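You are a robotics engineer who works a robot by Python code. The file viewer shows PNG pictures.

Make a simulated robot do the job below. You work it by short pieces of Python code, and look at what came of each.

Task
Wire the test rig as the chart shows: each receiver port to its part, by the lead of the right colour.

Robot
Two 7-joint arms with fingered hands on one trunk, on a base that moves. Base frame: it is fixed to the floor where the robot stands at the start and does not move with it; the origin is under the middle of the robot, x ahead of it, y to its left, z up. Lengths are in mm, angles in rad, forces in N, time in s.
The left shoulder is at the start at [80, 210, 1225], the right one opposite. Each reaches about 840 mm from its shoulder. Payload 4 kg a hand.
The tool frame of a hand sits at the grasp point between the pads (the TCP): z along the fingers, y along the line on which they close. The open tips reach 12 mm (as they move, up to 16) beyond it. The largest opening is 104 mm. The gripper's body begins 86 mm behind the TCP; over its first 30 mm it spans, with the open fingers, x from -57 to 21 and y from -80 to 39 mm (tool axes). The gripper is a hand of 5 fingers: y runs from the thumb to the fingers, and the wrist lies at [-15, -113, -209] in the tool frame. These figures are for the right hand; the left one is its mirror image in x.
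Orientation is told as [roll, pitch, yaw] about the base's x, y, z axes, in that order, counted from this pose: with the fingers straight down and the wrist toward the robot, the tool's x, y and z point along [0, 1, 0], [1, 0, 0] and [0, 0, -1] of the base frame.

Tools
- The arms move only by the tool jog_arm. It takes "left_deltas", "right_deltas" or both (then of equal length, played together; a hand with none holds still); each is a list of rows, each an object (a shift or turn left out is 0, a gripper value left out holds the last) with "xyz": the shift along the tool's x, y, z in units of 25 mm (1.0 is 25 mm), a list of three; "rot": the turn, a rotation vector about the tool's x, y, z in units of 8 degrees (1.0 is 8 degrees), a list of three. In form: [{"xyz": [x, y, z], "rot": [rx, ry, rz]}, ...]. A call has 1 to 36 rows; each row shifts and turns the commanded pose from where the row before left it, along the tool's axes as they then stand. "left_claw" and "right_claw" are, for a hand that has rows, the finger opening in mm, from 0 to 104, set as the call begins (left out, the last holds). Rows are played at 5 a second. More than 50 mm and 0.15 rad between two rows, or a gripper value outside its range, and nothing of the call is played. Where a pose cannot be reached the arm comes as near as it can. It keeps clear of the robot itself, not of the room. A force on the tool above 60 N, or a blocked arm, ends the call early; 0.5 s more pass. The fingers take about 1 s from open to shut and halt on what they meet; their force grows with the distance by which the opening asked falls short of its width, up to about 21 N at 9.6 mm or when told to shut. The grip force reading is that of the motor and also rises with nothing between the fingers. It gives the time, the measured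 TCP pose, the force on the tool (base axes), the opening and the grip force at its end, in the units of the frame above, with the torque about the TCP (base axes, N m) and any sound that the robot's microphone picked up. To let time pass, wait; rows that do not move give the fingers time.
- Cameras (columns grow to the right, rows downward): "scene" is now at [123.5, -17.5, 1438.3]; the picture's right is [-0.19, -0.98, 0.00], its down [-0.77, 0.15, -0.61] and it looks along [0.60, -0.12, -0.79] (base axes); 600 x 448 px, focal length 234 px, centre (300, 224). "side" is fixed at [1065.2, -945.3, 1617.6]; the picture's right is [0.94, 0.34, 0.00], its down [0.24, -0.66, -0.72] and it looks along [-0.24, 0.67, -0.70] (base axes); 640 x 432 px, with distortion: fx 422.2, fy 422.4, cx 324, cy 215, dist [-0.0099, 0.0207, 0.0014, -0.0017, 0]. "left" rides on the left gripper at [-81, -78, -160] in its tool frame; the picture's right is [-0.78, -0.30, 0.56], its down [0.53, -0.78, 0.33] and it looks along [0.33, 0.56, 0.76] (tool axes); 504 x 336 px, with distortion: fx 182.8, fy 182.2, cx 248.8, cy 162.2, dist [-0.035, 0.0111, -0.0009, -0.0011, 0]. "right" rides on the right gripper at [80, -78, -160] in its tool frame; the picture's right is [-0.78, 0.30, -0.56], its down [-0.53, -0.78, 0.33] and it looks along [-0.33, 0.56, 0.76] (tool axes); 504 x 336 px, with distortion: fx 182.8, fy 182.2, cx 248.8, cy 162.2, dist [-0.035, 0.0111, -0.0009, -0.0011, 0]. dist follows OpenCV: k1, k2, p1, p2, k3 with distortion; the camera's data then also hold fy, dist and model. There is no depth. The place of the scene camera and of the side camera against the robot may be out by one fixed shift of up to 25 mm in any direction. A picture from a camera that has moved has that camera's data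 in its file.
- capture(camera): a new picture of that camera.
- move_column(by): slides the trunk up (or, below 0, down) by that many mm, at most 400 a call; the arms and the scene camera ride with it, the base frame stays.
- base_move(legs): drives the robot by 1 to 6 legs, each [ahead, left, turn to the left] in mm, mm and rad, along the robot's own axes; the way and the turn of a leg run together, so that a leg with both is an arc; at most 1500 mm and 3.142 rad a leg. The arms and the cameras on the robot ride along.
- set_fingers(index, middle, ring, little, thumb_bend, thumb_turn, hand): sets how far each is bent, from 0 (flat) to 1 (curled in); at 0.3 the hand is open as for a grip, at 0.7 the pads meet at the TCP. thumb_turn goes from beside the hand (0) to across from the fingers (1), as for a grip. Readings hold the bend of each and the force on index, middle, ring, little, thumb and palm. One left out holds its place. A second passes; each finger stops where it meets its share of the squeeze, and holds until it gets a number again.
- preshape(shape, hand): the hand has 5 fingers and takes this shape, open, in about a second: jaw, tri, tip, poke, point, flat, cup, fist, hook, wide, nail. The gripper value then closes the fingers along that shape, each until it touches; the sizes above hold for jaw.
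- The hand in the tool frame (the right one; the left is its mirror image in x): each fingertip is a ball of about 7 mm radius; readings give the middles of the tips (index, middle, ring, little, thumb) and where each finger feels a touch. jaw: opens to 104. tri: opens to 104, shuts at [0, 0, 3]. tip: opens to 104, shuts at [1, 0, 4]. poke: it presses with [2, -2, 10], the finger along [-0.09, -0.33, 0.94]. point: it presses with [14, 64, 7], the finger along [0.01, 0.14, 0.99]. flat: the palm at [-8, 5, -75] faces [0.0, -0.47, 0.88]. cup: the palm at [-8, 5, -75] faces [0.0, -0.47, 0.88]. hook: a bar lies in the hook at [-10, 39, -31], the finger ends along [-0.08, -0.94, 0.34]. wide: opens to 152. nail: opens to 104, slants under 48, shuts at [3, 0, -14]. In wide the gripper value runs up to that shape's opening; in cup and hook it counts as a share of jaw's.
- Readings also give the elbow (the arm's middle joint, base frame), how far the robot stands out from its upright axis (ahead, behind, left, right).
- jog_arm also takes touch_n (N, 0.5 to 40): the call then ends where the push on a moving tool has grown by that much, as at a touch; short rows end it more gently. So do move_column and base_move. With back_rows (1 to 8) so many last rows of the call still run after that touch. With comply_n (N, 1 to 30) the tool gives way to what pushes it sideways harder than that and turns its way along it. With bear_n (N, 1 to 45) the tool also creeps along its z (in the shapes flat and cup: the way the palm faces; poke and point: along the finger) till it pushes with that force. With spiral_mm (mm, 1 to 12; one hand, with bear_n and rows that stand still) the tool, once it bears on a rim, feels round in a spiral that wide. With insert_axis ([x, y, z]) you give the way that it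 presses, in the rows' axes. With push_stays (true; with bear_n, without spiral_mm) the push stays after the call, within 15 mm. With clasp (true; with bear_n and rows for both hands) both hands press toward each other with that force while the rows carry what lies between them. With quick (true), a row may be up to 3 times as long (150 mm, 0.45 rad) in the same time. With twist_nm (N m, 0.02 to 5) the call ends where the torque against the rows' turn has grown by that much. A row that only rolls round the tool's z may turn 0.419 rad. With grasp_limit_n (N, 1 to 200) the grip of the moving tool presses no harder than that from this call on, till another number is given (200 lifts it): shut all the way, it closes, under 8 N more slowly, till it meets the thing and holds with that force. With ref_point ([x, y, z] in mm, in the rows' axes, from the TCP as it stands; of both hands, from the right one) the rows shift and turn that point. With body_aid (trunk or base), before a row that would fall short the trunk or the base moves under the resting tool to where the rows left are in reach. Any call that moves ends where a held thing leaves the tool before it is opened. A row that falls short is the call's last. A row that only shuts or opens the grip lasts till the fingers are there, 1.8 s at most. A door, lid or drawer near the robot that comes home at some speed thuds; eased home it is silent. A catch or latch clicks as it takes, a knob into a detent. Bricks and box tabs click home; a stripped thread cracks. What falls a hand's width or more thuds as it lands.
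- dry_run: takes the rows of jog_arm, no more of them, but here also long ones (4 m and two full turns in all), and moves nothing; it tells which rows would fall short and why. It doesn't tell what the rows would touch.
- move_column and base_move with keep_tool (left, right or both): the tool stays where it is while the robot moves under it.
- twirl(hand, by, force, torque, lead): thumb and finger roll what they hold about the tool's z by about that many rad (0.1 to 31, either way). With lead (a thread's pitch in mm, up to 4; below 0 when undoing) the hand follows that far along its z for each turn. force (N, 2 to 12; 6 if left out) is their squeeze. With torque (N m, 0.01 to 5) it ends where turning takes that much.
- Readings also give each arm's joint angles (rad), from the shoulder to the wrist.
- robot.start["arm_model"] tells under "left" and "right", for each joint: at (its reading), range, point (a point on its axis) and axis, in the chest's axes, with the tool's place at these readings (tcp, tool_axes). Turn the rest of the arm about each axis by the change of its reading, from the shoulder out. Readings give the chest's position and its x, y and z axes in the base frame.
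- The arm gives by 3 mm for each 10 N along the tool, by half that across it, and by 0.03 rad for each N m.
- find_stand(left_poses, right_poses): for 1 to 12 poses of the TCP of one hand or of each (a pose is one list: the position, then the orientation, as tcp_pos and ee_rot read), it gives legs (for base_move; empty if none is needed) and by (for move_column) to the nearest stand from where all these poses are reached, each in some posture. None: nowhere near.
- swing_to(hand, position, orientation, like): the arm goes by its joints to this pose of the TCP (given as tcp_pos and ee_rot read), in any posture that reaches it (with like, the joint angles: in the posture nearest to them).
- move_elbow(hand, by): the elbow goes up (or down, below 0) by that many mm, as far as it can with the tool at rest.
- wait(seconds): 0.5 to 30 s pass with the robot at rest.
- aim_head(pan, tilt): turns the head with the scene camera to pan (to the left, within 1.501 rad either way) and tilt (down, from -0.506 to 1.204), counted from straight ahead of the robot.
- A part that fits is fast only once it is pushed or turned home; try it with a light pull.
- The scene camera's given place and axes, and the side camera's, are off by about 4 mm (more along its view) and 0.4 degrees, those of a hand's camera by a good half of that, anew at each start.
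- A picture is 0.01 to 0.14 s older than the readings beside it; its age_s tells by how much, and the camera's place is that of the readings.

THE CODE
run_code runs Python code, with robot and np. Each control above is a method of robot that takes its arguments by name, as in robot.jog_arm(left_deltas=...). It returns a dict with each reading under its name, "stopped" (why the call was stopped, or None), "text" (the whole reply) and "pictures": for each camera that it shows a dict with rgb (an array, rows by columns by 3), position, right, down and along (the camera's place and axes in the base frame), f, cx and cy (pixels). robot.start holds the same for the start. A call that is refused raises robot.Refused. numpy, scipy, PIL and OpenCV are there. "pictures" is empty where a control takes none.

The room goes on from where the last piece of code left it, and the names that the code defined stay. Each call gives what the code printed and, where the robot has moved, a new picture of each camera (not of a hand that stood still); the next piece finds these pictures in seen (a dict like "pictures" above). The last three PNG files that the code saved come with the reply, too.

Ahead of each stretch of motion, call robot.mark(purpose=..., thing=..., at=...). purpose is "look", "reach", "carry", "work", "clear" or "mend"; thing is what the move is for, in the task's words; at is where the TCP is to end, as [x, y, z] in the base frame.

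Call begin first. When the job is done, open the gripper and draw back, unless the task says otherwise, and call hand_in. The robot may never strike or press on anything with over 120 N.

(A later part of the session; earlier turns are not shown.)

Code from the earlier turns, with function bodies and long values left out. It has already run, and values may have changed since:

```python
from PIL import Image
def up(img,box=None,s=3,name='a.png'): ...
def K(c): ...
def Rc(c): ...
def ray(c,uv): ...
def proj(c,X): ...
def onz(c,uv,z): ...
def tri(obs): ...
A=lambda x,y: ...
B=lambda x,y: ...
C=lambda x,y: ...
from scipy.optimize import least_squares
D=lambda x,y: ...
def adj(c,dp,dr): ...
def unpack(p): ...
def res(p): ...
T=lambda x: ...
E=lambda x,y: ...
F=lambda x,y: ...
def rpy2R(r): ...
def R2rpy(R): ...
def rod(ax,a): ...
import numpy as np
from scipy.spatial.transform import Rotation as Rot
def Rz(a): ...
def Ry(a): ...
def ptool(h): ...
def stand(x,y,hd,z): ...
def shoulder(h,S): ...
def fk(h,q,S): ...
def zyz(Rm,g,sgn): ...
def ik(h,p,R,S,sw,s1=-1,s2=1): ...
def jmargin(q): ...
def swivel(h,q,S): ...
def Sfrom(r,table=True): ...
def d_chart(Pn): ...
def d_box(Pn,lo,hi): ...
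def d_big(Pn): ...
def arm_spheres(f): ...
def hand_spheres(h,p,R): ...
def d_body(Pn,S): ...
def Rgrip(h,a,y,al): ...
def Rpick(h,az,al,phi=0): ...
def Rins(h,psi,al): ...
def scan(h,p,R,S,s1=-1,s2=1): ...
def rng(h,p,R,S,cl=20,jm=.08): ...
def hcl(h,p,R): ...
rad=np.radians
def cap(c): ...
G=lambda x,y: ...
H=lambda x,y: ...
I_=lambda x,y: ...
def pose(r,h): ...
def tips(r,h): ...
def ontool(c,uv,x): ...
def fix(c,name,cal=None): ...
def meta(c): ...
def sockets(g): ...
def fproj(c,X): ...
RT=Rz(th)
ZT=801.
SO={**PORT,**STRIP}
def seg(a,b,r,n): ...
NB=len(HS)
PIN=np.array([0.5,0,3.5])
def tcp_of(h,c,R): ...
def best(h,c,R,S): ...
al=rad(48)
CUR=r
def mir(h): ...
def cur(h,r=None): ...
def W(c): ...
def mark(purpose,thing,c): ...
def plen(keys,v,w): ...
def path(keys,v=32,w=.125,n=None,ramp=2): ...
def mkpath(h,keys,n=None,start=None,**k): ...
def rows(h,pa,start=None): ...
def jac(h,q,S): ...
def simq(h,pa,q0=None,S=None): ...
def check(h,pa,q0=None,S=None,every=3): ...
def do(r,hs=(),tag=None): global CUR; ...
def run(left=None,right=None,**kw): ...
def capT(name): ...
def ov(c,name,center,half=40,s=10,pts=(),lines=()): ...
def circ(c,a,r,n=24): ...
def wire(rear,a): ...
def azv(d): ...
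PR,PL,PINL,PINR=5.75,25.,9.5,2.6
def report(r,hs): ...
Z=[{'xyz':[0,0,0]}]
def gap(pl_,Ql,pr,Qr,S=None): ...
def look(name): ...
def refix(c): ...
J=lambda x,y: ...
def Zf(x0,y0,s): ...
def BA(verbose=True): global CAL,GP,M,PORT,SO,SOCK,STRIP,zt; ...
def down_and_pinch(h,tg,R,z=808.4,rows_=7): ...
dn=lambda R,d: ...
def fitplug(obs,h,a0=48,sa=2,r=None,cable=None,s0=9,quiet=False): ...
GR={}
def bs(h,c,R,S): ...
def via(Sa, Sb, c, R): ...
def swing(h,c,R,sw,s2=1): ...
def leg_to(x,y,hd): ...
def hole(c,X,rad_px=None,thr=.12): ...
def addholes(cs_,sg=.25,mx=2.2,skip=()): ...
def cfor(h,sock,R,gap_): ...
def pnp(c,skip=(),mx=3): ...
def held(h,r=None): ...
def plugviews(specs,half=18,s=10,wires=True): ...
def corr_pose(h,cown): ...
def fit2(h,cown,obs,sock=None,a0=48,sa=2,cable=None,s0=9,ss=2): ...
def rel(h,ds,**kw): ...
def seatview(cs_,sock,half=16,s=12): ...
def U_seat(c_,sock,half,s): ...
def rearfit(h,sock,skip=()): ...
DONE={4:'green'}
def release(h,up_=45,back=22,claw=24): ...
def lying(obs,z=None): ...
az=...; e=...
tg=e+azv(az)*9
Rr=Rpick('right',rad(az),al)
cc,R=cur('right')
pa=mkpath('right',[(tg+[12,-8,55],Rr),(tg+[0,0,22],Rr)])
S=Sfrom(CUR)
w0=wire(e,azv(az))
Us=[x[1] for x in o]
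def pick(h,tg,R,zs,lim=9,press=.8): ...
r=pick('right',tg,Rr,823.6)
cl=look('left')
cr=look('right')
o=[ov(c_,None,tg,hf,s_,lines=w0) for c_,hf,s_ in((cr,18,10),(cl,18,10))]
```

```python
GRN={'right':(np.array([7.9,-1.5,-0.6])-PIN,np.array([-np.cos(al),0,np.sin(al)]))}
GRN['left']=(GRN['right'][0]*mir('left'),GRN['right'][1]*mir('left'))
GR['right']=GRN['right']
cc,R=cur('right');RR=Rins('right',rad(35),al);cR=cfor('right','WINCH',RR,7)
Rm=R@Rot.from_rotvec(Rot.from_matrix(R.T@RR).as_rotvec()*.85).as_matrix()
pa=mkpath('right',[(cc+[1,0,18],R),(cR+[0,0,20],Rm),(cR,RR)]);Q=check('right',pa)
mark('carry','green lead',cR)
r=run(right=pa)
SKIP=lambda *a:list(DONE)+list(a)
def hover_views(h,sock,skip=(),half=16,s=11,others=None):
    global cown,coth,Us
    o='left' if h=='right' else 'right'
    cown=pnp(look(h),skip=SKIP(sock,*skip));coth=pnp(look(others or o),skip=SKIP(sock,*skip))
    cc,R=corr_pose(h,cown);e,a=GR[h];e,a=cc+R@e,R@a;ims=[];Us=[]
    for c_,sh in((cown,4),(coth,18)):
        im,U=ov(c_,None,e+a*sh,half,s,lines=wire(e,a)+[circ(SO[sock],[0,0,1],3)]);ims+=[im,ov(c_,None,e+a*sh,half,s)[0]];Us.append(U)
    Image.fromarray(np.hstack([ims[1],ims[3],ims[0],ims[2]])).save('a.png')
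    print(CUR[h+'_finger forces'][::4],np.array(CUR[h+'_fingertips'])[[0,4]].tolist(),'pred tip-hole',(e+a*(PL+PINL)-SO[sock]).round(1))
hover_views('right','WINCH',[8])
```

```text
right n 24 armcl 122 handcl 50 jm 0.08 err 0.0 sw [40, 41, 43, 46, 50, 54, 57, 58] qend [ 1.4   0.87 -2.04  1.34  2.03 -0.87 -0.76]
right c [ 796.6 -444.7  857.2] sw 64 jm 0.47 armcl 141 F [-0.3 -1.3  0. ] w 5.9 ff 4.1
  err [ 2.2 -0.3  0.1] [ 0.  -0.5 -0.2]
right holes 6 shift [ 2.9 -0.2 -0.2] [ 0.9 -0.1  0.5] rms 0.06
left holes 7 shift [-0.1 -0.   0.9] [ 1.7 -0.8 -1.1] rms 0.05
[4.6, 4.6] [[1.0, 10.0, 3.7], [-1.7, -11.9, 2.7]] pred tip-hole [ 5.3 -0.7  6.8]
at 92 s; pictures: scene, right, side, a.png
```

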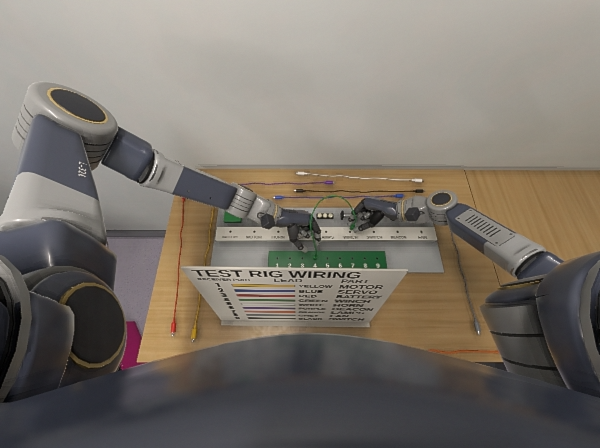

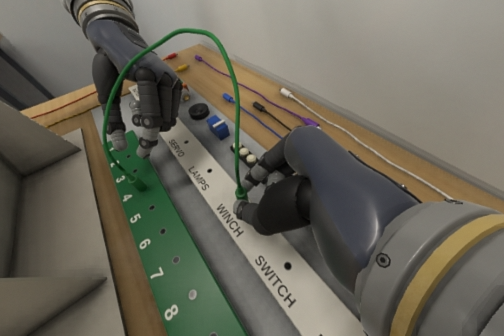

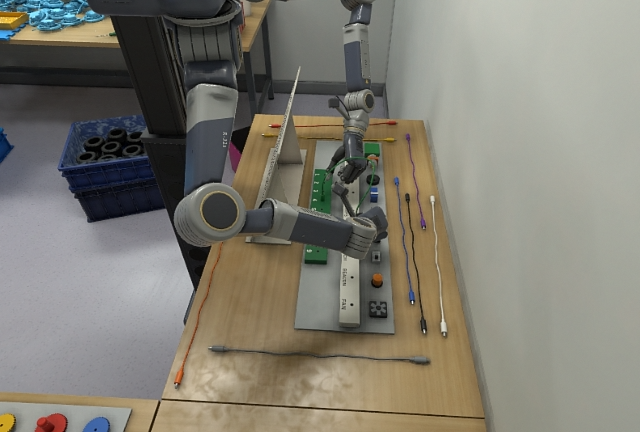

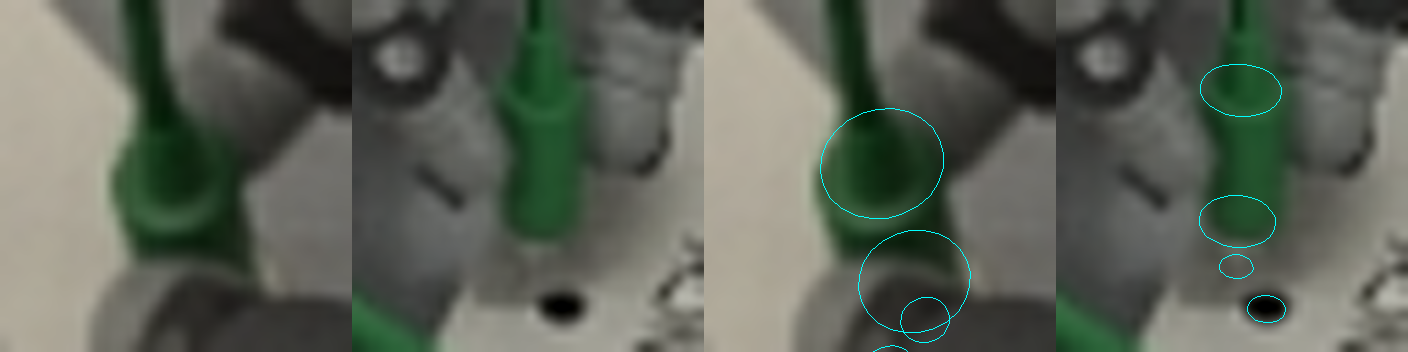

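```python
e,a=fit2('right',cown,[(cown,Us[0](173,177),0,.3),(coth,Us[1](193,97),0,.4),(coth,Us[1](188,218),PL,.5)],'WINCH',cable=Us[0](150,70))
```

```text
right alpha 48.3 ay -0.6 s 7.0 rear(tool) [ 7.3 -2.4  0.1] a [-0. -0. -1.] tip-hole [ 4.2 -1.2  5.9] res [ 0.7 -0.6 -0.6 -0.7  0.1  1.2  0.5 -1.9 -1.   0.1 -0.2]
at 92 s; pictures: none, as the robot has not moved
```

```python
def insert(h,sock,off,name,lim=11,push=13):
    mark('work',name+' lead into %s'%(('port %d'%sock) if isinstance(sock,int) else sock),SO[sock]+[0,0,14])
    off=np.array(off,float);n=max(2,int(np.ceil(np.linalg.norm(off[:2])/1.5)));d1=max(off[2]-3.5,0)
    d2=off[2]-d1+4.5;m=int(np.ceil(d2/1.))
    cc,R=cur(h)
    rw=[[-off[0]/n,-off[1]/n,-d1/n]]*n+[[0,0,-d2/m]]*m
    r=do(robot.jog_arm(**{h+'_deltas':[{'xyz':(R.T@np.array(d)/25).tolist()} for d in rw]},touch_n=3,grasp_limit_n=lim))
    c2,_=cur(h);depth=cc[2]-c2[2]-off[2];print('stage 1: stopped',r['stopped'] is not None,'depth %.1f'%depth,'F',T(r[h+'_ft_force']).round(1),r[h+'_finger forces'][::4])
    if r['stopped'] and depth<3: return False
    return push_home(h,sock,name,push)
def push_home(h,sock,name,push=13,tn=14):
    n=int(np.ceil(push/1.))
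    r=rel(h,[[0,0,-push/n]]*n+[[0,0,0]]*2,touch_n=tn)
    ok='snap' in r['text']
    if ok: DONE[sock]=name
    print('SNAP' if ok else 'no snap');return ok
ok=insert('right','WINCH',[4.0,-1.2,5.9],'green')
cl=pnp(look('left'),skip=SKIP('WINCH'));cr=pnp(look('right'),skip=SKIP('WINCH'))
Image.fromarray(seatview([cr,cl],'WINCH',16,11)).save('a.png')
```

```text
stage 1: stopped False depth 3.8 F [0.1 0.3 1.9] [5.3, 5.2]
right c [ 793.8 -445.1  837.3] sw 61 jm 0.47 armcl 122 F [-0.6  0.2  8.6] w 5.4 ff 10.5
NOTE None ['heard: snap']
  moved [  0.2  -2.  -10.2] ff [10.9, 12.0] tips [[2.2, 9.1, 3.7], [-0.1, -11.8, 3.0]] touch [[2.1, 5.3, 4.0], [0.8, -8.3, 3.3]]
SNAP
left holes 7 shift [ 0.  -0.1  0.9] [ 2.1 -0.8 -0.7] rms 0.05
right holes 9 shift [ 2.7 -0.1  0. ] [2.2 0.9 0.3] rms 0.14
at 98 s; pictures: scene, right, side, a.png
```

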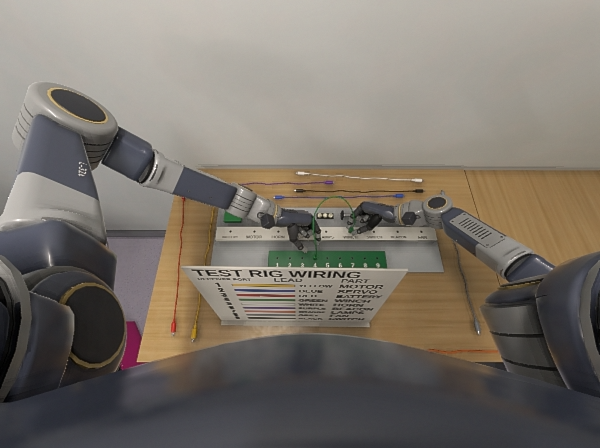

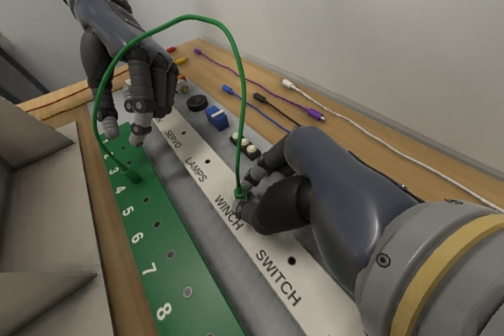

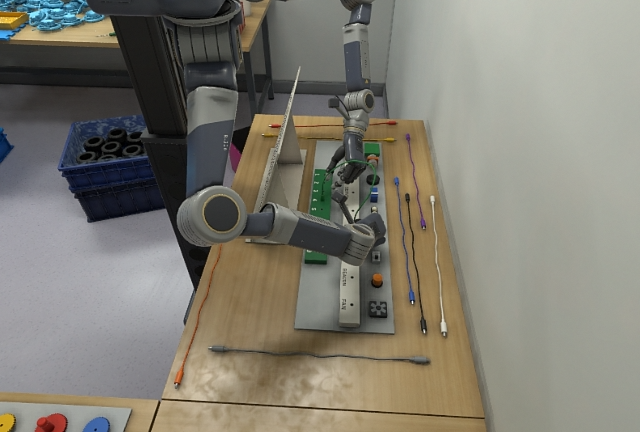

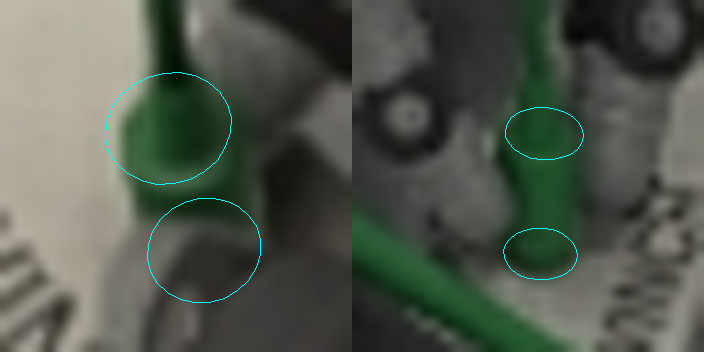

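```python
cc,R=cur('right');b=R@np.array([.743,0,.669]);b[2]=0
pr=[(cc,R)]*2+mkpath('right',[(cc-b*12+[0,0,6],R),(cc-b*45+[0,-10,50],R),([860,-570,950],R)],v=22)
cL,RL=cur('left')
pl_=mkpath('left',[(cL+[20,55,15],RL),([800,-150,950],RL)],n=len(pr))
Ql=check('left',pl_);Qr=check('right',pr)
mark('clear','green lead',[860,-570,950])
r=run(left=pl_,right=pr,right_claw=24)
```

```text
left n 13 armcl 106 handcl 79 jm -0.01 err 0.0 sw [135, 135, 132, 132, 132] qend [ 0.69  1.59 -2.58  1.37  0.18  0.88  1.74]
right n 13 armcl 121 handcl 105 jm 0.49 err 0.0 sw [61, 61, 64, 66, 68] qend [ 1.29  1.15 -1.83  1.11  2.31 -1.19 -0.83]
left c [ 800.8 -148.6  950. ] sw 117 jm 0.19 armcl 128 F [-0.3 -0.9  0.4] w 25.1 ff 0.1
right c [ 860.  -567.5  947.5] sw 68 jm 0.56 armcl 147 F [0.  0.5 0.6] w 25.2 ff 0.0
  err [0.8 1.4 0. ] [-0.  0. -0.]
  err [-0.   2.5 -2.5] [0.1 0.2 0. ]
at 101 s; pictures: scene, right, left, side
```

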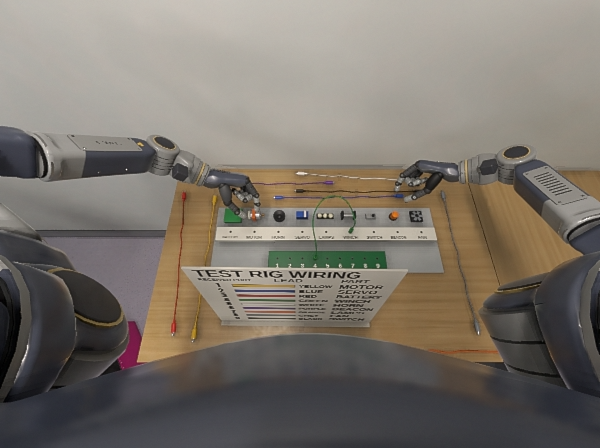

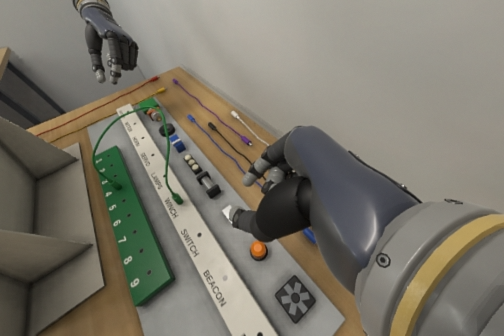

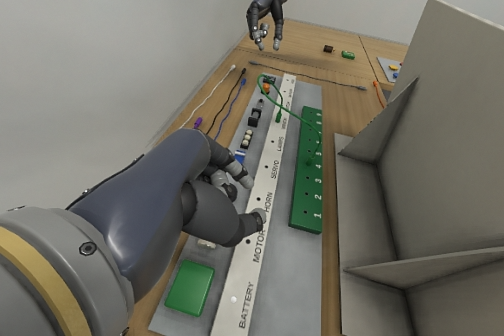

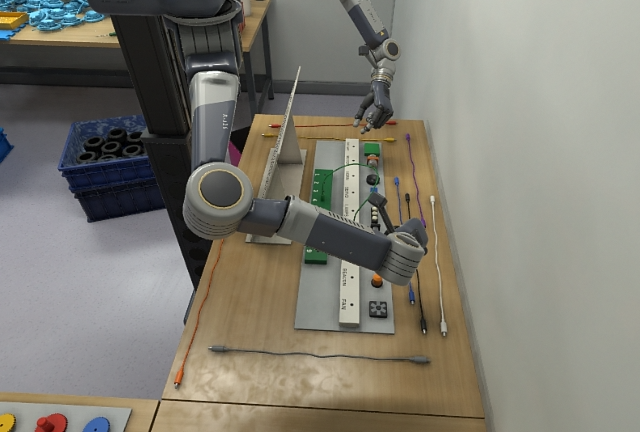

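```python
from scipy.interpolate import BSpline
from scipy.spatial import cKDTree
cl=pnp(look('left'),skip=SKIP());cr=pnp(look('right'),skip=SKIP());scn=pnp(look('scene'),skip=SKIP());sdn=look('side')
def projN(c,X): return proj(c,np.asarray(X)@RT.T)
ARCH={};LEN=393.
def curve(cp,n=70):
    k=len(cp);t=np.r_[0,0,0,np.linspace(0,1,k-2),1,1,1];return BSpline(t,cp,3)(np.linspace(0,1,n))
def fitarch(name,s0,s1,clicks,init=None):
    A0,A1=SO[s0]+[0,0,PL],SO[s1]+[0,0,PL]
    def mk(x): return curve(np.vstack([A0,A0+[0,0,22],x.reshape(-1,3),A1+[0,0,22],A1]),140)
    def res(x):
        Cv=mk(x);o=[]
        for c,pts_ in clicks:
            uv=projN(c,Cv);o+=list(cKDTree(uv).query(pts_)[0]/1.5)
        sg=np.linalg.norm(np.diff(Cv,axis=0),axis=1);o.append((sg.sum()-LEN)/4)
        return np.r_[o,np.diff(Cv[::7],2,axis=0).ravel()/6]
    t=np.linspace(0,1,7)[1:-1];x0=A0+(A1-A0)*t[:,None]+np.sin(np.pi*t)[:,None]**.5*np.array(init if init is not None else [0,0,150])
    s=least_squares(res,x0.ravel(),max_nfev=60);Cv=mk(s.x)[::3];ARCH[name]=Cv
    n=sum(len(p) for c,p in clicks);print(name,'rms px %.1f'%(np.sqrt(np.mean(s.fun[:n]**2))*1.5),Cv[4:-3:5].round(0).astype(int).tolist())
fitarch('green',4,'WINCH',[(scn,[(315,250),(314,225),(320,205),(338,196),(352,205),(355,218)]),(cr,[(100,172),(95,150),(110,125),(135,109),(158,110),(167,140),(166,170)]),(sdn,[(325,180),(340,167),(360,165),(376,175),(372,195),(357,212)]),(cl,[(318,130),(295,115),(270,98),(259,84),(262,75),(277,92)])],[40,20,120])
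PARTS={'BATTERY':(824,872,-88,-36,822),'MOTOR':(832,864,-165,-112,836),'HORN':(828,868,-234,-194,820),'SERVO':(838,858,-312,-268,836),'LAMPS':(838,858,-396,-338,824),'WINCH':(832,864,-468,-418,838),'SWITCH':(838,858,-534,-504,824),'BEACON':(835,861,-608,-582,838),'FAN':(828,868,-691,-651,816)}
def boxlines(b):
    x0,x1,y0,y1,z=b;return [[(x0,y0,z),(x1,y0,z),(x1,y1,z),(x0,y1,z),(x0,y0,z)]]
L_=sum([boxlines(b) for b in PARTS.values()],[])
im1,U1=ov(cr,None,[860,-330,830],(110,120),4,lines=L_+[ARCH['green']]);im2,U2=ov(cl,None,[860,-400,830],(70,120),4,lines=L_+[ARCH['green']])
Image.fromarray(np.hstack([im1,im2])).save('a.png')
up(scn['rgb'],(265,160,445,215),8,'b.png')
```

```text
left holes 14 shift [ 0.1 -1.  -1.7] [-0.6 -0.5 -1. ] rms 0.13
right holes 13 shift [1.2 1.2 0.6] [4.9 4.2 1.9] rms 0.08
scene holes 16 shift [-0.2  0.2 -0. ] [-0.2 -0.2 -1. ] rms 0.07
green rms px 2.5 [[707, -329, 882], [725, -326, 917], [765, -319, 939], [798, -326, 954], [815, -347, 966], [823, -371, 974], [841, -388, 972], [842, -407, 941]]
at 101 s; pictures: a.png, b.png
```

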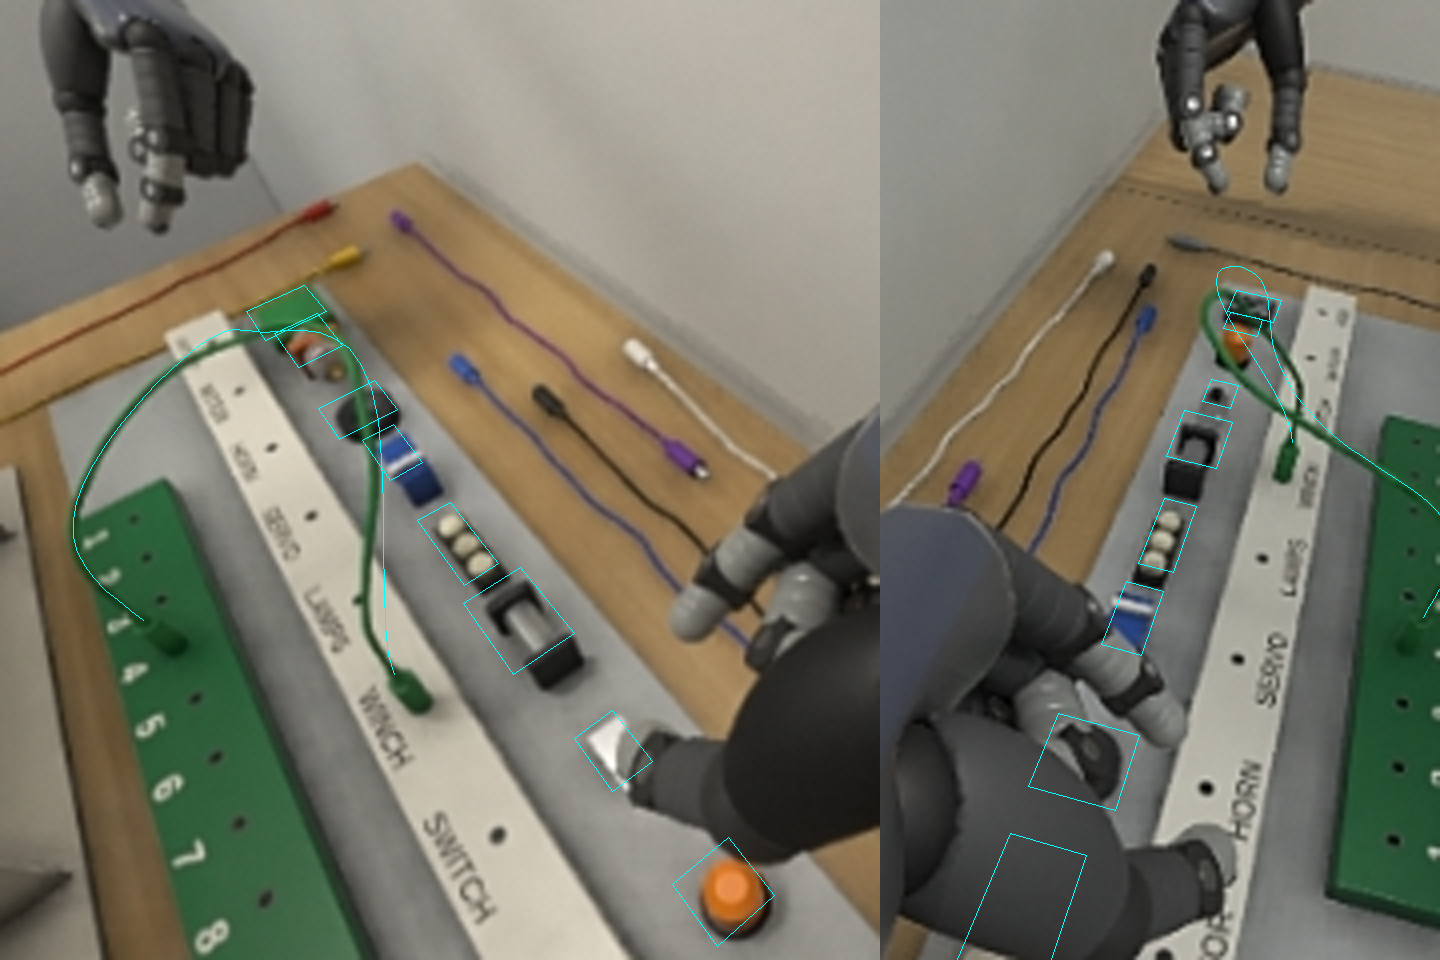

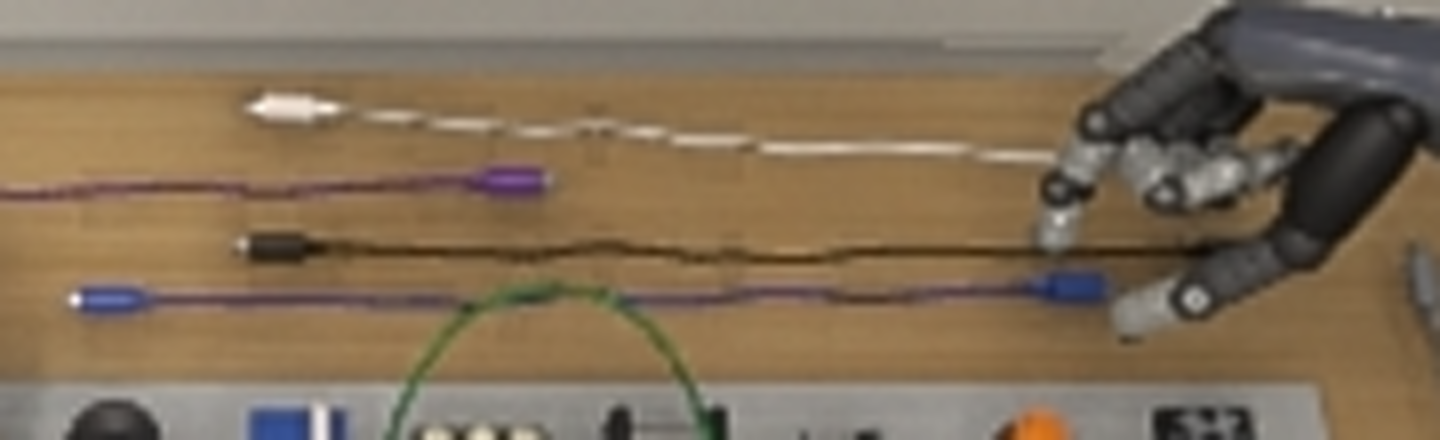

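```python
ARCH['green']=curve(np.array([[705,-329,848],[705,-329,875],[712,-328,915],[765,-320,945],[815,-335,965],[850,-385,968],[835,-425,940],[795,-447,905],[791,-443,872],[791,-443,848]],float),48)
def d_rig(Pn,skip=None):
    d=np.minimum(d_box(Pn,[666,-724,790],[881,-10,804]),np.minimum(d_box(Pn,[764,-712,800],[808,-22,824]),d_box(Pn,[676,-545,800],[728,-190,824])))
    for x0,x1,y0,y1,z in PARTS.values(): d=np.minimum(d,d_box(Pn,[x0,y0,800],[x1,y1,z]))
    for k in DONE:
        if k!=skip: d=np.minimum(d,d_box(Pn,SO[k]+[-.1,-.1,0],SO[k]+[.1,.1,24])-6)
    return d
def small(h,pa,Q=None,S=None,skip=None):
    S=S or Sfrom(CUR);dr=[];da={k:[] for k in ARCH};dt=[]
    for i,(c,R) in enumerate(pa):
        Pn,rs=hand_spheres(h,tcp_of(h,c,R),R);dr.append((d_rig(Pn[:NB],skip)-rs[:NB]).min());dt.append((Pn[:NB,2]-rs[:NB]-ZT).min())
        if Q is not None:
            a,ra=arm_spheres(fk(h,Q[i],S));Pn,rs=np.vstack([Pn,a]),np.r_[rs,ra]
        for k,Cv in ARCH.items(): da[k].append((np.linalg.norm(Pn[:,None]-Cv[None],axis=-1)-rs[:,None]-2).min())
    print('  rig %d@%d table %d'%(min(dr),np.argmin(dr),min(dt)),{k:'%d@%d'%(min(v),np.argmin(v)) for k,v in da.items() if min(v)<25})
def chk(h,pa,q0=None,S=None,**k):
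    Q=check(h,pa,q0,S,every=max(3,len(pa)//5));small(h,pa,Q,S,**k);return Q
fz=Zf(265,160,8);ZP=806
e,az=lying([(scn,fz(1052,288),fz(1106,288))],ZP)
print('black cable',T(onz(scn,fz(1060,252),802.5)))
tg=e+azv(az)*9
for a_ in(44,46,48):
    Rr=Rpick('right',rad(-90),rad(a_));small('right',[(np.r_[tg[:2],808],Rr)])
Rr=Rpick('right',rad(-90),rad(45));print(best('right',tg,Rr,Sfrom(CUR)))
cc,R=cur('right');Rm=R@Rot.from_rotvec(Rot.from_matrix(R.T@Rr).as_rotvec()*.55).as_matrix()
pa=mkpath('right',[([915,-665,925],Rm),([945,-680,870],Rr),(tg+[0,-6,26],Rr)]);Q=chk('right',pa)
```

```text
rear [ 930.7 -618.9  806. ] az -89.2 res [-0.5  0.1  0.5 -0.1 -0. ]
black cable [ 950.65 -627.49  802.5 ]
  rig 13@0 table 7 {}
  rig 7@0 table 7 {}
  rig 1@0 table 6 {}
+[35..115 c110] -[35..60 c68]
right n 19 armcl 114 handcl 60 jm 0.28 err 0.0 sw [68, 77, 91, 104, 93, 94, 95] qend [ 0.82  0.99 -2.22  1.31 -0.02 -1.26  1.16]
  rig 34@18 table 31 {}
at 101 s; pictures: none, as the robot has not moved
```

```python
mark('reach','blue lead',tg)
r=run(right=pa,right_claw=18)
def pick_views(h,e,az,extra=(),half=30,s=8):
    global cown,Us
    cown=look(h);w0=wire(e,azv(az));cs_=[cown]+list(extra)
    o=[ov(c_,None,e+azv(az)*12+[0,0,8],half,s,lines=w0,pts=T(tips(CUR,h))[[0,4]]) for c_ in cs_];Us=[x[1] for x in o]
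    Image.fromarray(np.hstack([x[0] for x in o])).save('a.png');print(np.array(CUR[h+'_fingertips'])[[0,4]].tolist())
pick_views('right',e,az,[look('side')])
```

```text
right c [ 930.4 -636.9  832.6] sw 89 jm 0.39 armcl 109 F [ 0.   0.4 -0.3] w 16.3 ff 0.1
  err [-0.4 -3.1  0.6] [-0.2  0.3  0.1]
[[-0.2, 15.6, 3.9], [0.1, -17.0, 2.7]]
at 106 s; pictures: scene, right, side, a.png
```

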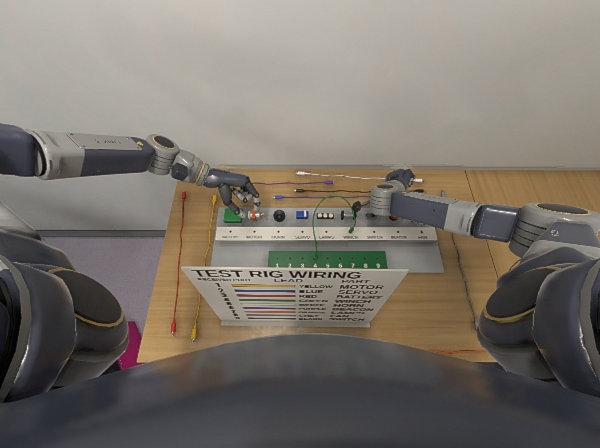

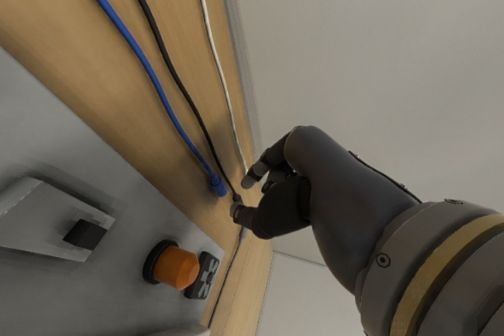

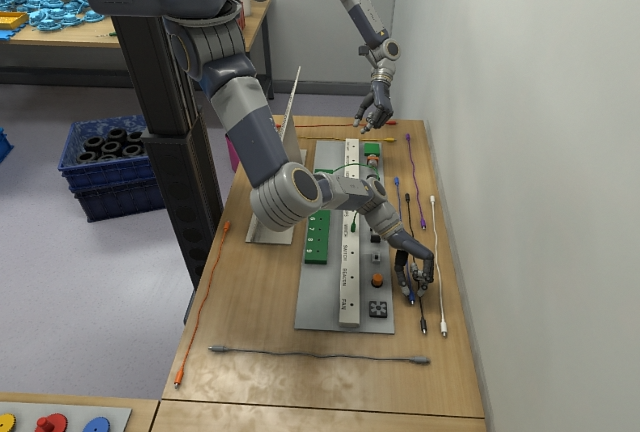

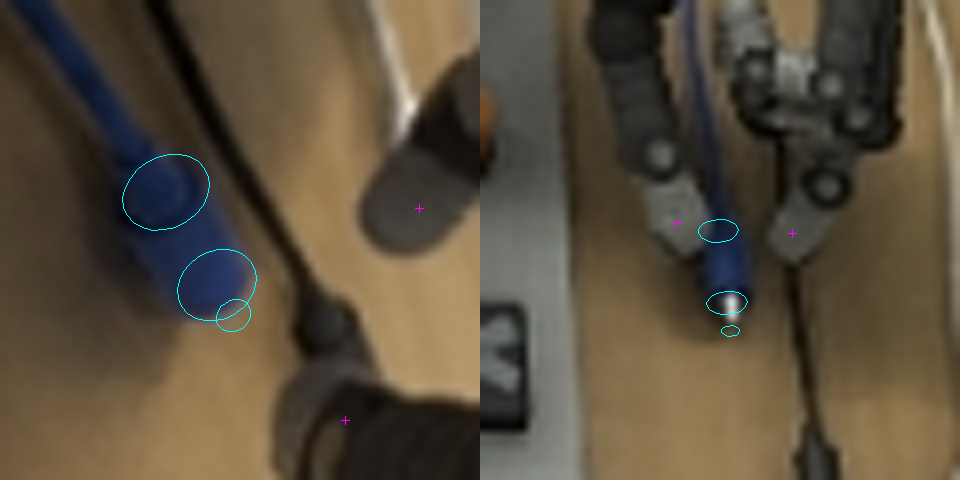

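```python
r=pick('right',[929,-627],Rr,800.5,lim=11)
pick_views('right',e,az,[look('side')],22,10)
```

```text
NOTE stopped in row 12 (right hand): the force on the tool changed by as much as was asked; the commanded pose now lies on the row's line, as far along as the tool got ["stopped in row 12 (right hand): the force on the tool changed by as much as was asked; the commanded pose now lies on the row's line, as far along as the tool got"]
touch True dz 8.4 dxy [0.5 1.4] [0.1, 0.0, 0.1, 0.1, 0.0, 0.0]
right c [ 930.  -625.5  808.5] sw 91 jm 0.39 armcl 102 F [-0.3  0.1  1.9] w 8.8 ff 11.1
[10.6, 10.2] [[1.3, 8.5, 4.2], [-1.4, -11.5, 2.5]] [[2.2, 5.3, 4.9], [1.0, -6.3, 2.9]] tip z [ 6.94 10.01]
[[1.3, 8.5, 4.2], [-1.4, -11.5, 2.5]]
at 110 s; pictures: scene, right, side, a.png
```

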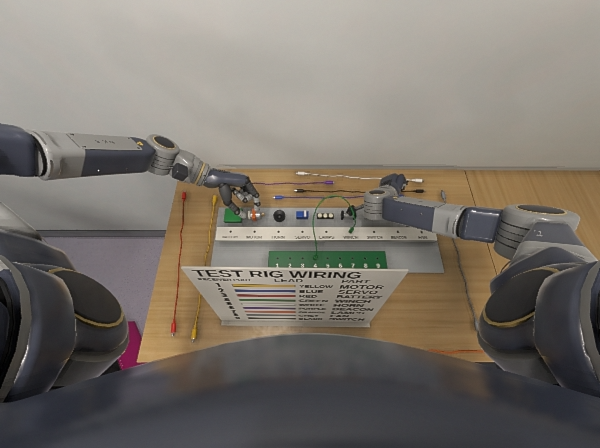

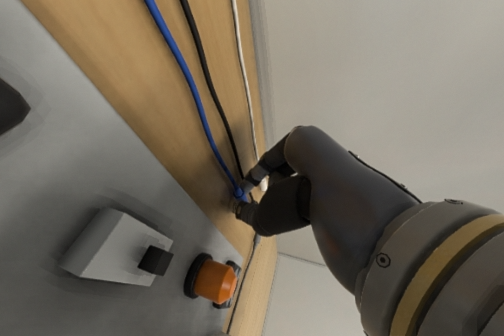

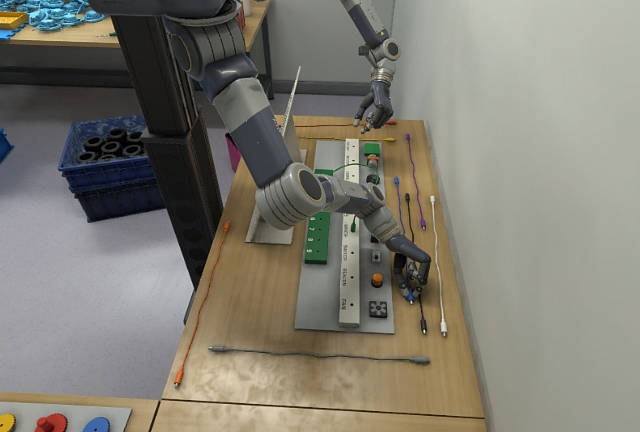

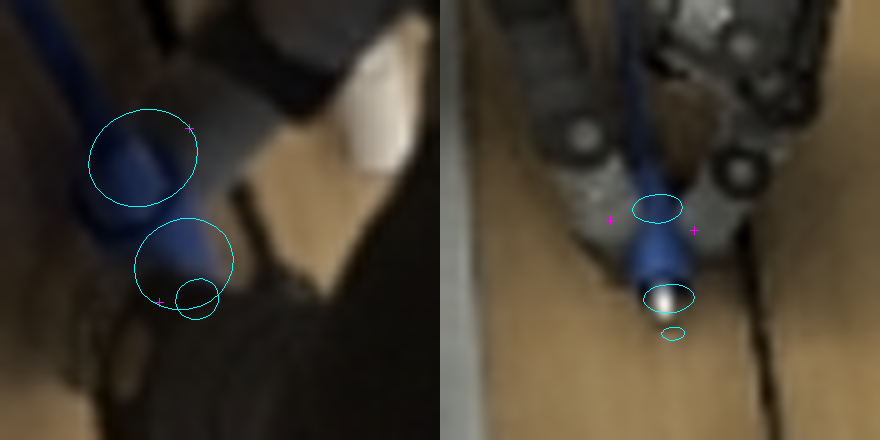

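```python
ALP={'right':45,'left':48}
def setgr(h,a0):
    ALP[h]=a0;a_=rad(a0);at=np.array([-np.cos(a_),0,np.sin(a_)]);bt=np.array([np.sin(a_),0,np.cos(a_)])
    GR[h]=((-at*7.5+bt*2.6+[0,-1.7,0])*mir(h),at*mir(h))
setgr('right',45)
def slerp(Ra,Rb,t): return Ra@Rot.from_rotvec(Rot.from_matrix(Ra.T@Rb).as_rotvec()*t).as_matrix()
cc,R=cur('right');RR=Rins('right',rad(25),rad(45))
pa=mkpath('right',[(cc+[0,0,22],R),([935,-600,910],slerp(R,RR,.35)),([925,-510,1035],slerp(R,RR,.8)),([900,-410,1105],RR),([875,-335,1135],RR)]);Q=chk('right',pa)
print(gap([cur('left')],[np.array(CUR['left_joint angles'])],pa,Q))
mark('carry','blue lead',[875,-335,1135])
r=run(right=pa)
print(r['right_finger forces'])
```

```text
right n 22 armcl 104 handcl 59 jm 0.4 err 0.0 sw [90, 85, 89, 79, 75, 84] qend [ 1.05  1.41 -1.65  1.84  1.91 -0.67  0.39]
  rig 17@0 table 15 {'green': '10@2'}
198
right c [ 874.7 -334.3 1135.9] sw 84 jm 0.71 armcl 156 F [-1.1 -0.5 -0.5] w 9.2 ff 4.9
  err [-0.3  0.7  0.9] [ 0.2 -0.2 -0.3]
[3.9, 0.0, 0.1, 0.1, 3.6, 0.0]
at 115 s; pictures: scene, right, side
```

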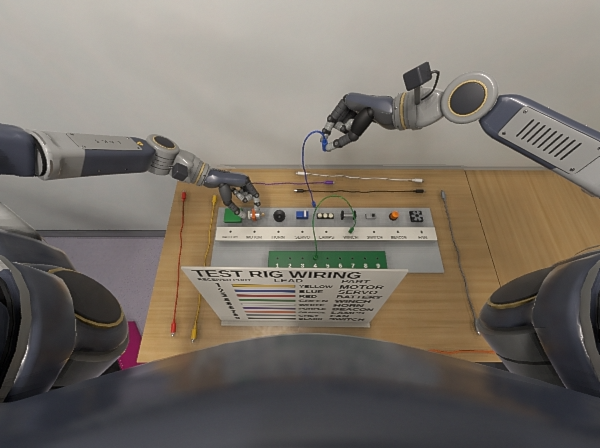

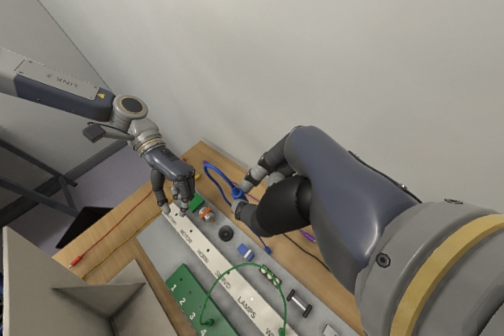

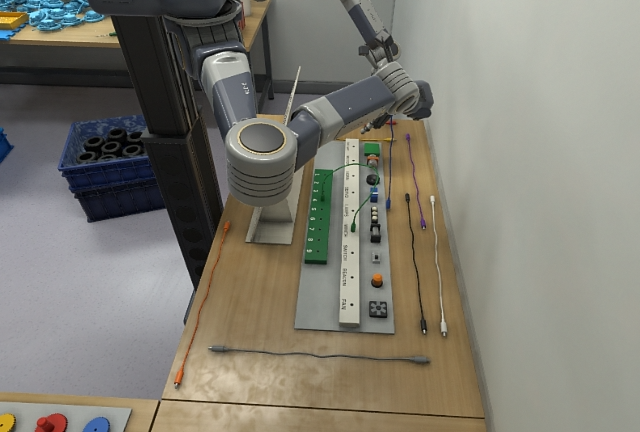

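```python
cl=pnp(look('left'),skip=SKIP());cr=pnp(look('right'),skip=SKIP());scn=look('scene');sdn=look('side')
X,_=tri([(sdn,(389,205)),(scn,(314,205)),(cr,(267,250))]);X=T(X);print(X,_)
o=[ov(c_,None,X,hf,s_,pts=[X]) for c_,hf,s_ in((cl,24,8),(cr,16,12),(sdn,16,12),(scn,16,12))];Us=[x[1] for x in o]
Image.fromarray(np.hstack([x[0] for x in o])).save('a.png');Image.fromarray(cl['rgb']).save('b.png')
```

```text
left holes 14 shift [ 0.6 -0.9 -1.1] [-0.4 -0.9 -0.7] rms 0.11
right holes 5 shift [-0.5 -0.4 -0.2] [0.9 2.5 1.7] rms 0.06
[ 891.6  -329.75  814.61] [3.3, 3.0, 2.5]
at 117 s; pictures: a.png, b.png
```

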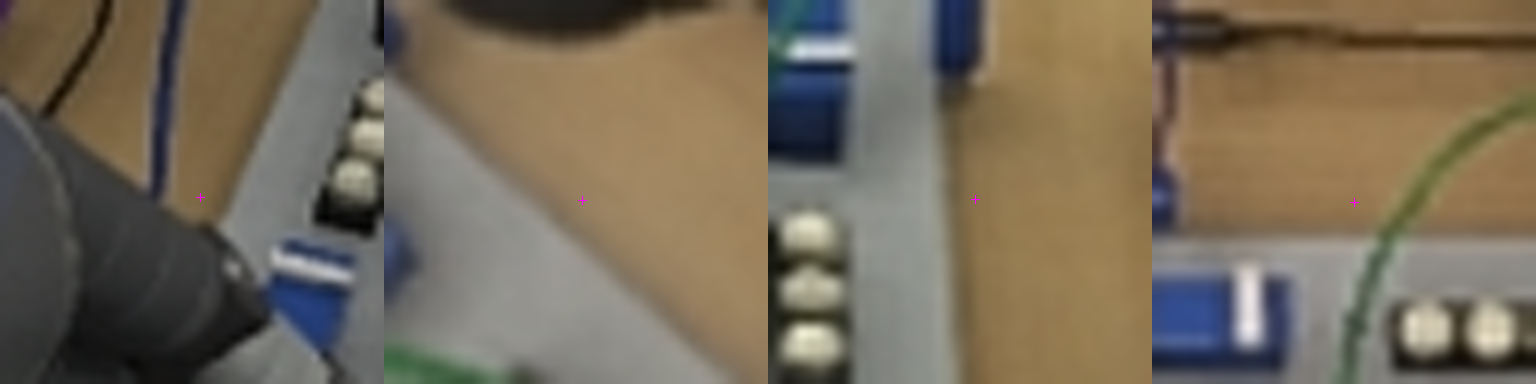

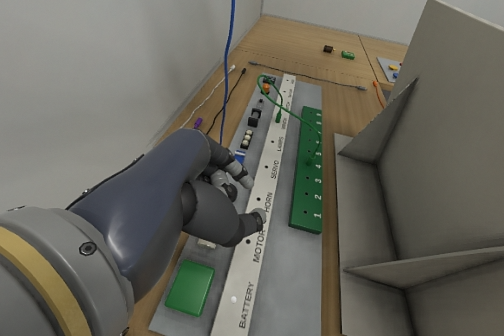

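```python
rowsI=[]
for k in range(2):
    cr=look('right');scn=look('scene');sdn=look('side');X=np.array([890,-280,822.])
    o=[ov(c_,None,X,hf,s_,pts=[X]) for c_,hf,s_ in((cr,20,8),(sdn,20,8),(scn,20,8))];Us=[x[1] for x in o]
    rowsI.append(np.hstack([x[0] for x in o]))
    if k==0: r=do(robot.wait(seconds=0.5))
Image.fromarray(np.vstack(rowsI)).save('a.png');print(r['clock'])
```

```text
117.0
at 117 s; pictures: scene, side, a.png
```

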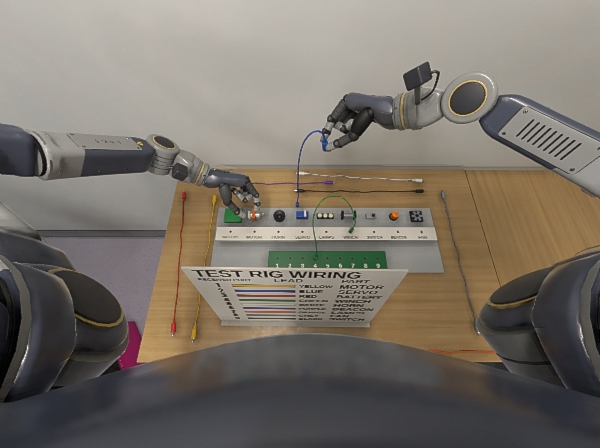

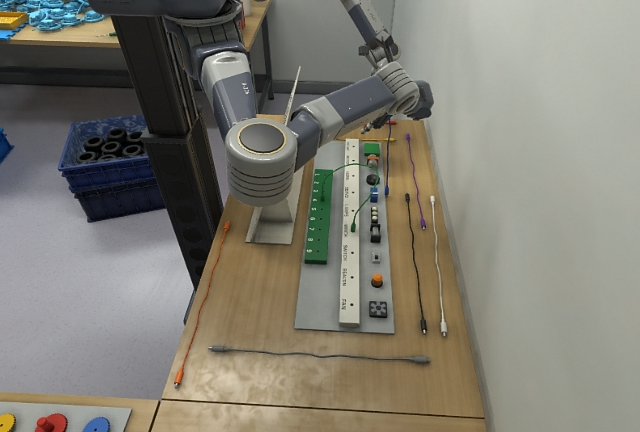

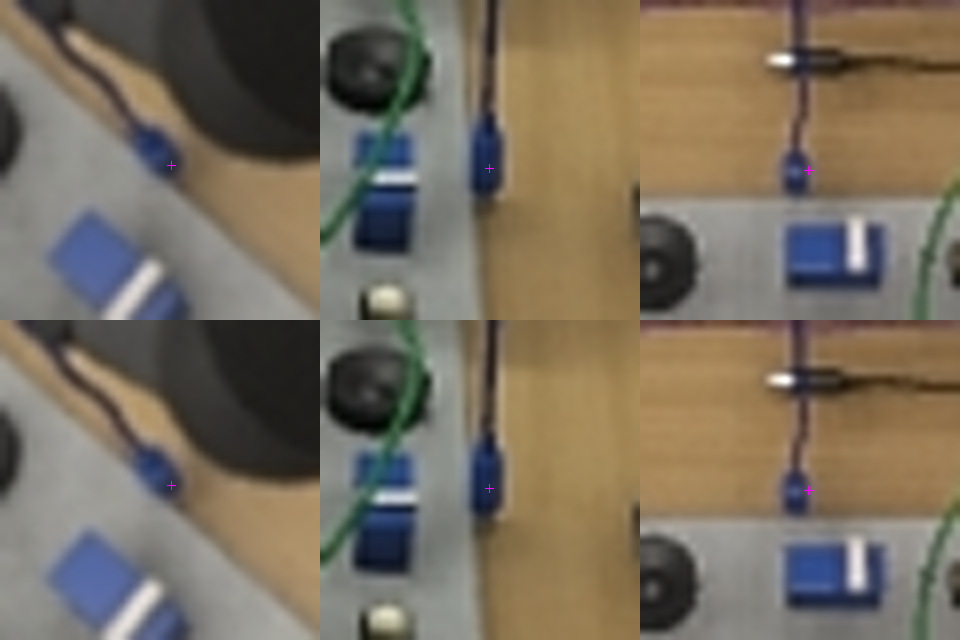

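```python
Xr,e1=tri([(cr,Us[0](148,143)),(sdn,Us[1](168,130)),(scn,Us[2](156,163))]);Xf,e2=tri([(cr,Us[0](165,165)),(sdn,Us[1](166,187)),(scn,Us[2](155,182))])
Xr,Xf=T(Xr),T(Xf);print(Xr,e1,Xf,e2,(Xf-Xr)/np.linalg.norm(Xf-Xr))
RL=Rins('left',rad(55),rad(58));bL=RL@(np.array([np.sin(rad(58)),0,np.cos(rad(58))])*mir('left'))
tg=Xr+[0,0,-8];pre=tg-bL*22+[0,0,3]
pa=mkpath('left',[(pre-bL*25+[0,10,25],RL),(pre,RL)],v=25);Q=chk('left',pa);small('left',[(tg,RL)])
print(gap(pa,Q,[cur('right')],[np.array(CUR['right_joint angles'])]))
mark('reach','blue lead',tg)
r=run(left=pa,left_claw=28)
cl=look('left');cr=look('right');sdn=look('side');scn=look('scene')
a0=np.array([0,0,-1.]);o=[ov(c_,None,Xr+a0*10,hf,s_,lines=wire(Xr,a0),pts=T(tips(CUR,'left'))[[0,4]]) for c_,hf,s_ in((cl,32,6),(cr,16,12),(sdn,16,12),(scn,16,12))];Us=[x[1] for x in o]
Image.fromarray(np.hstack([x[0] for x in o])).save('a.png')
```

```text
[ 888.12 -274.17  834.48] [0.8, 0.5, 1.3] [ 890.81 -274.33  807.9 ] [0.3, 0.2, 0.4] [ 0.1  -0.01 -0.99]
left n 11 armcl 34 handcl 27 jm 0.19 err 0.0 sw [119, 120, 121, 121] qend [ 0.32  1.16 -2.28  0.78 -0.13  0.73  1.95]
  rig 35@10 table 34 {}
  rig 23@0 table 31 {}
160
left c [ 904.4 -262.5  828.2] sw 115 jm 0.38 armcl 59 F [-0.4  0.8 -0.7] w 28.6 ff 0.1
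  err [-1.7 -1.  -1.3] [ 0.1  0.  -0.1]
at 120 s; pictures: scene, left, side, a.png
```

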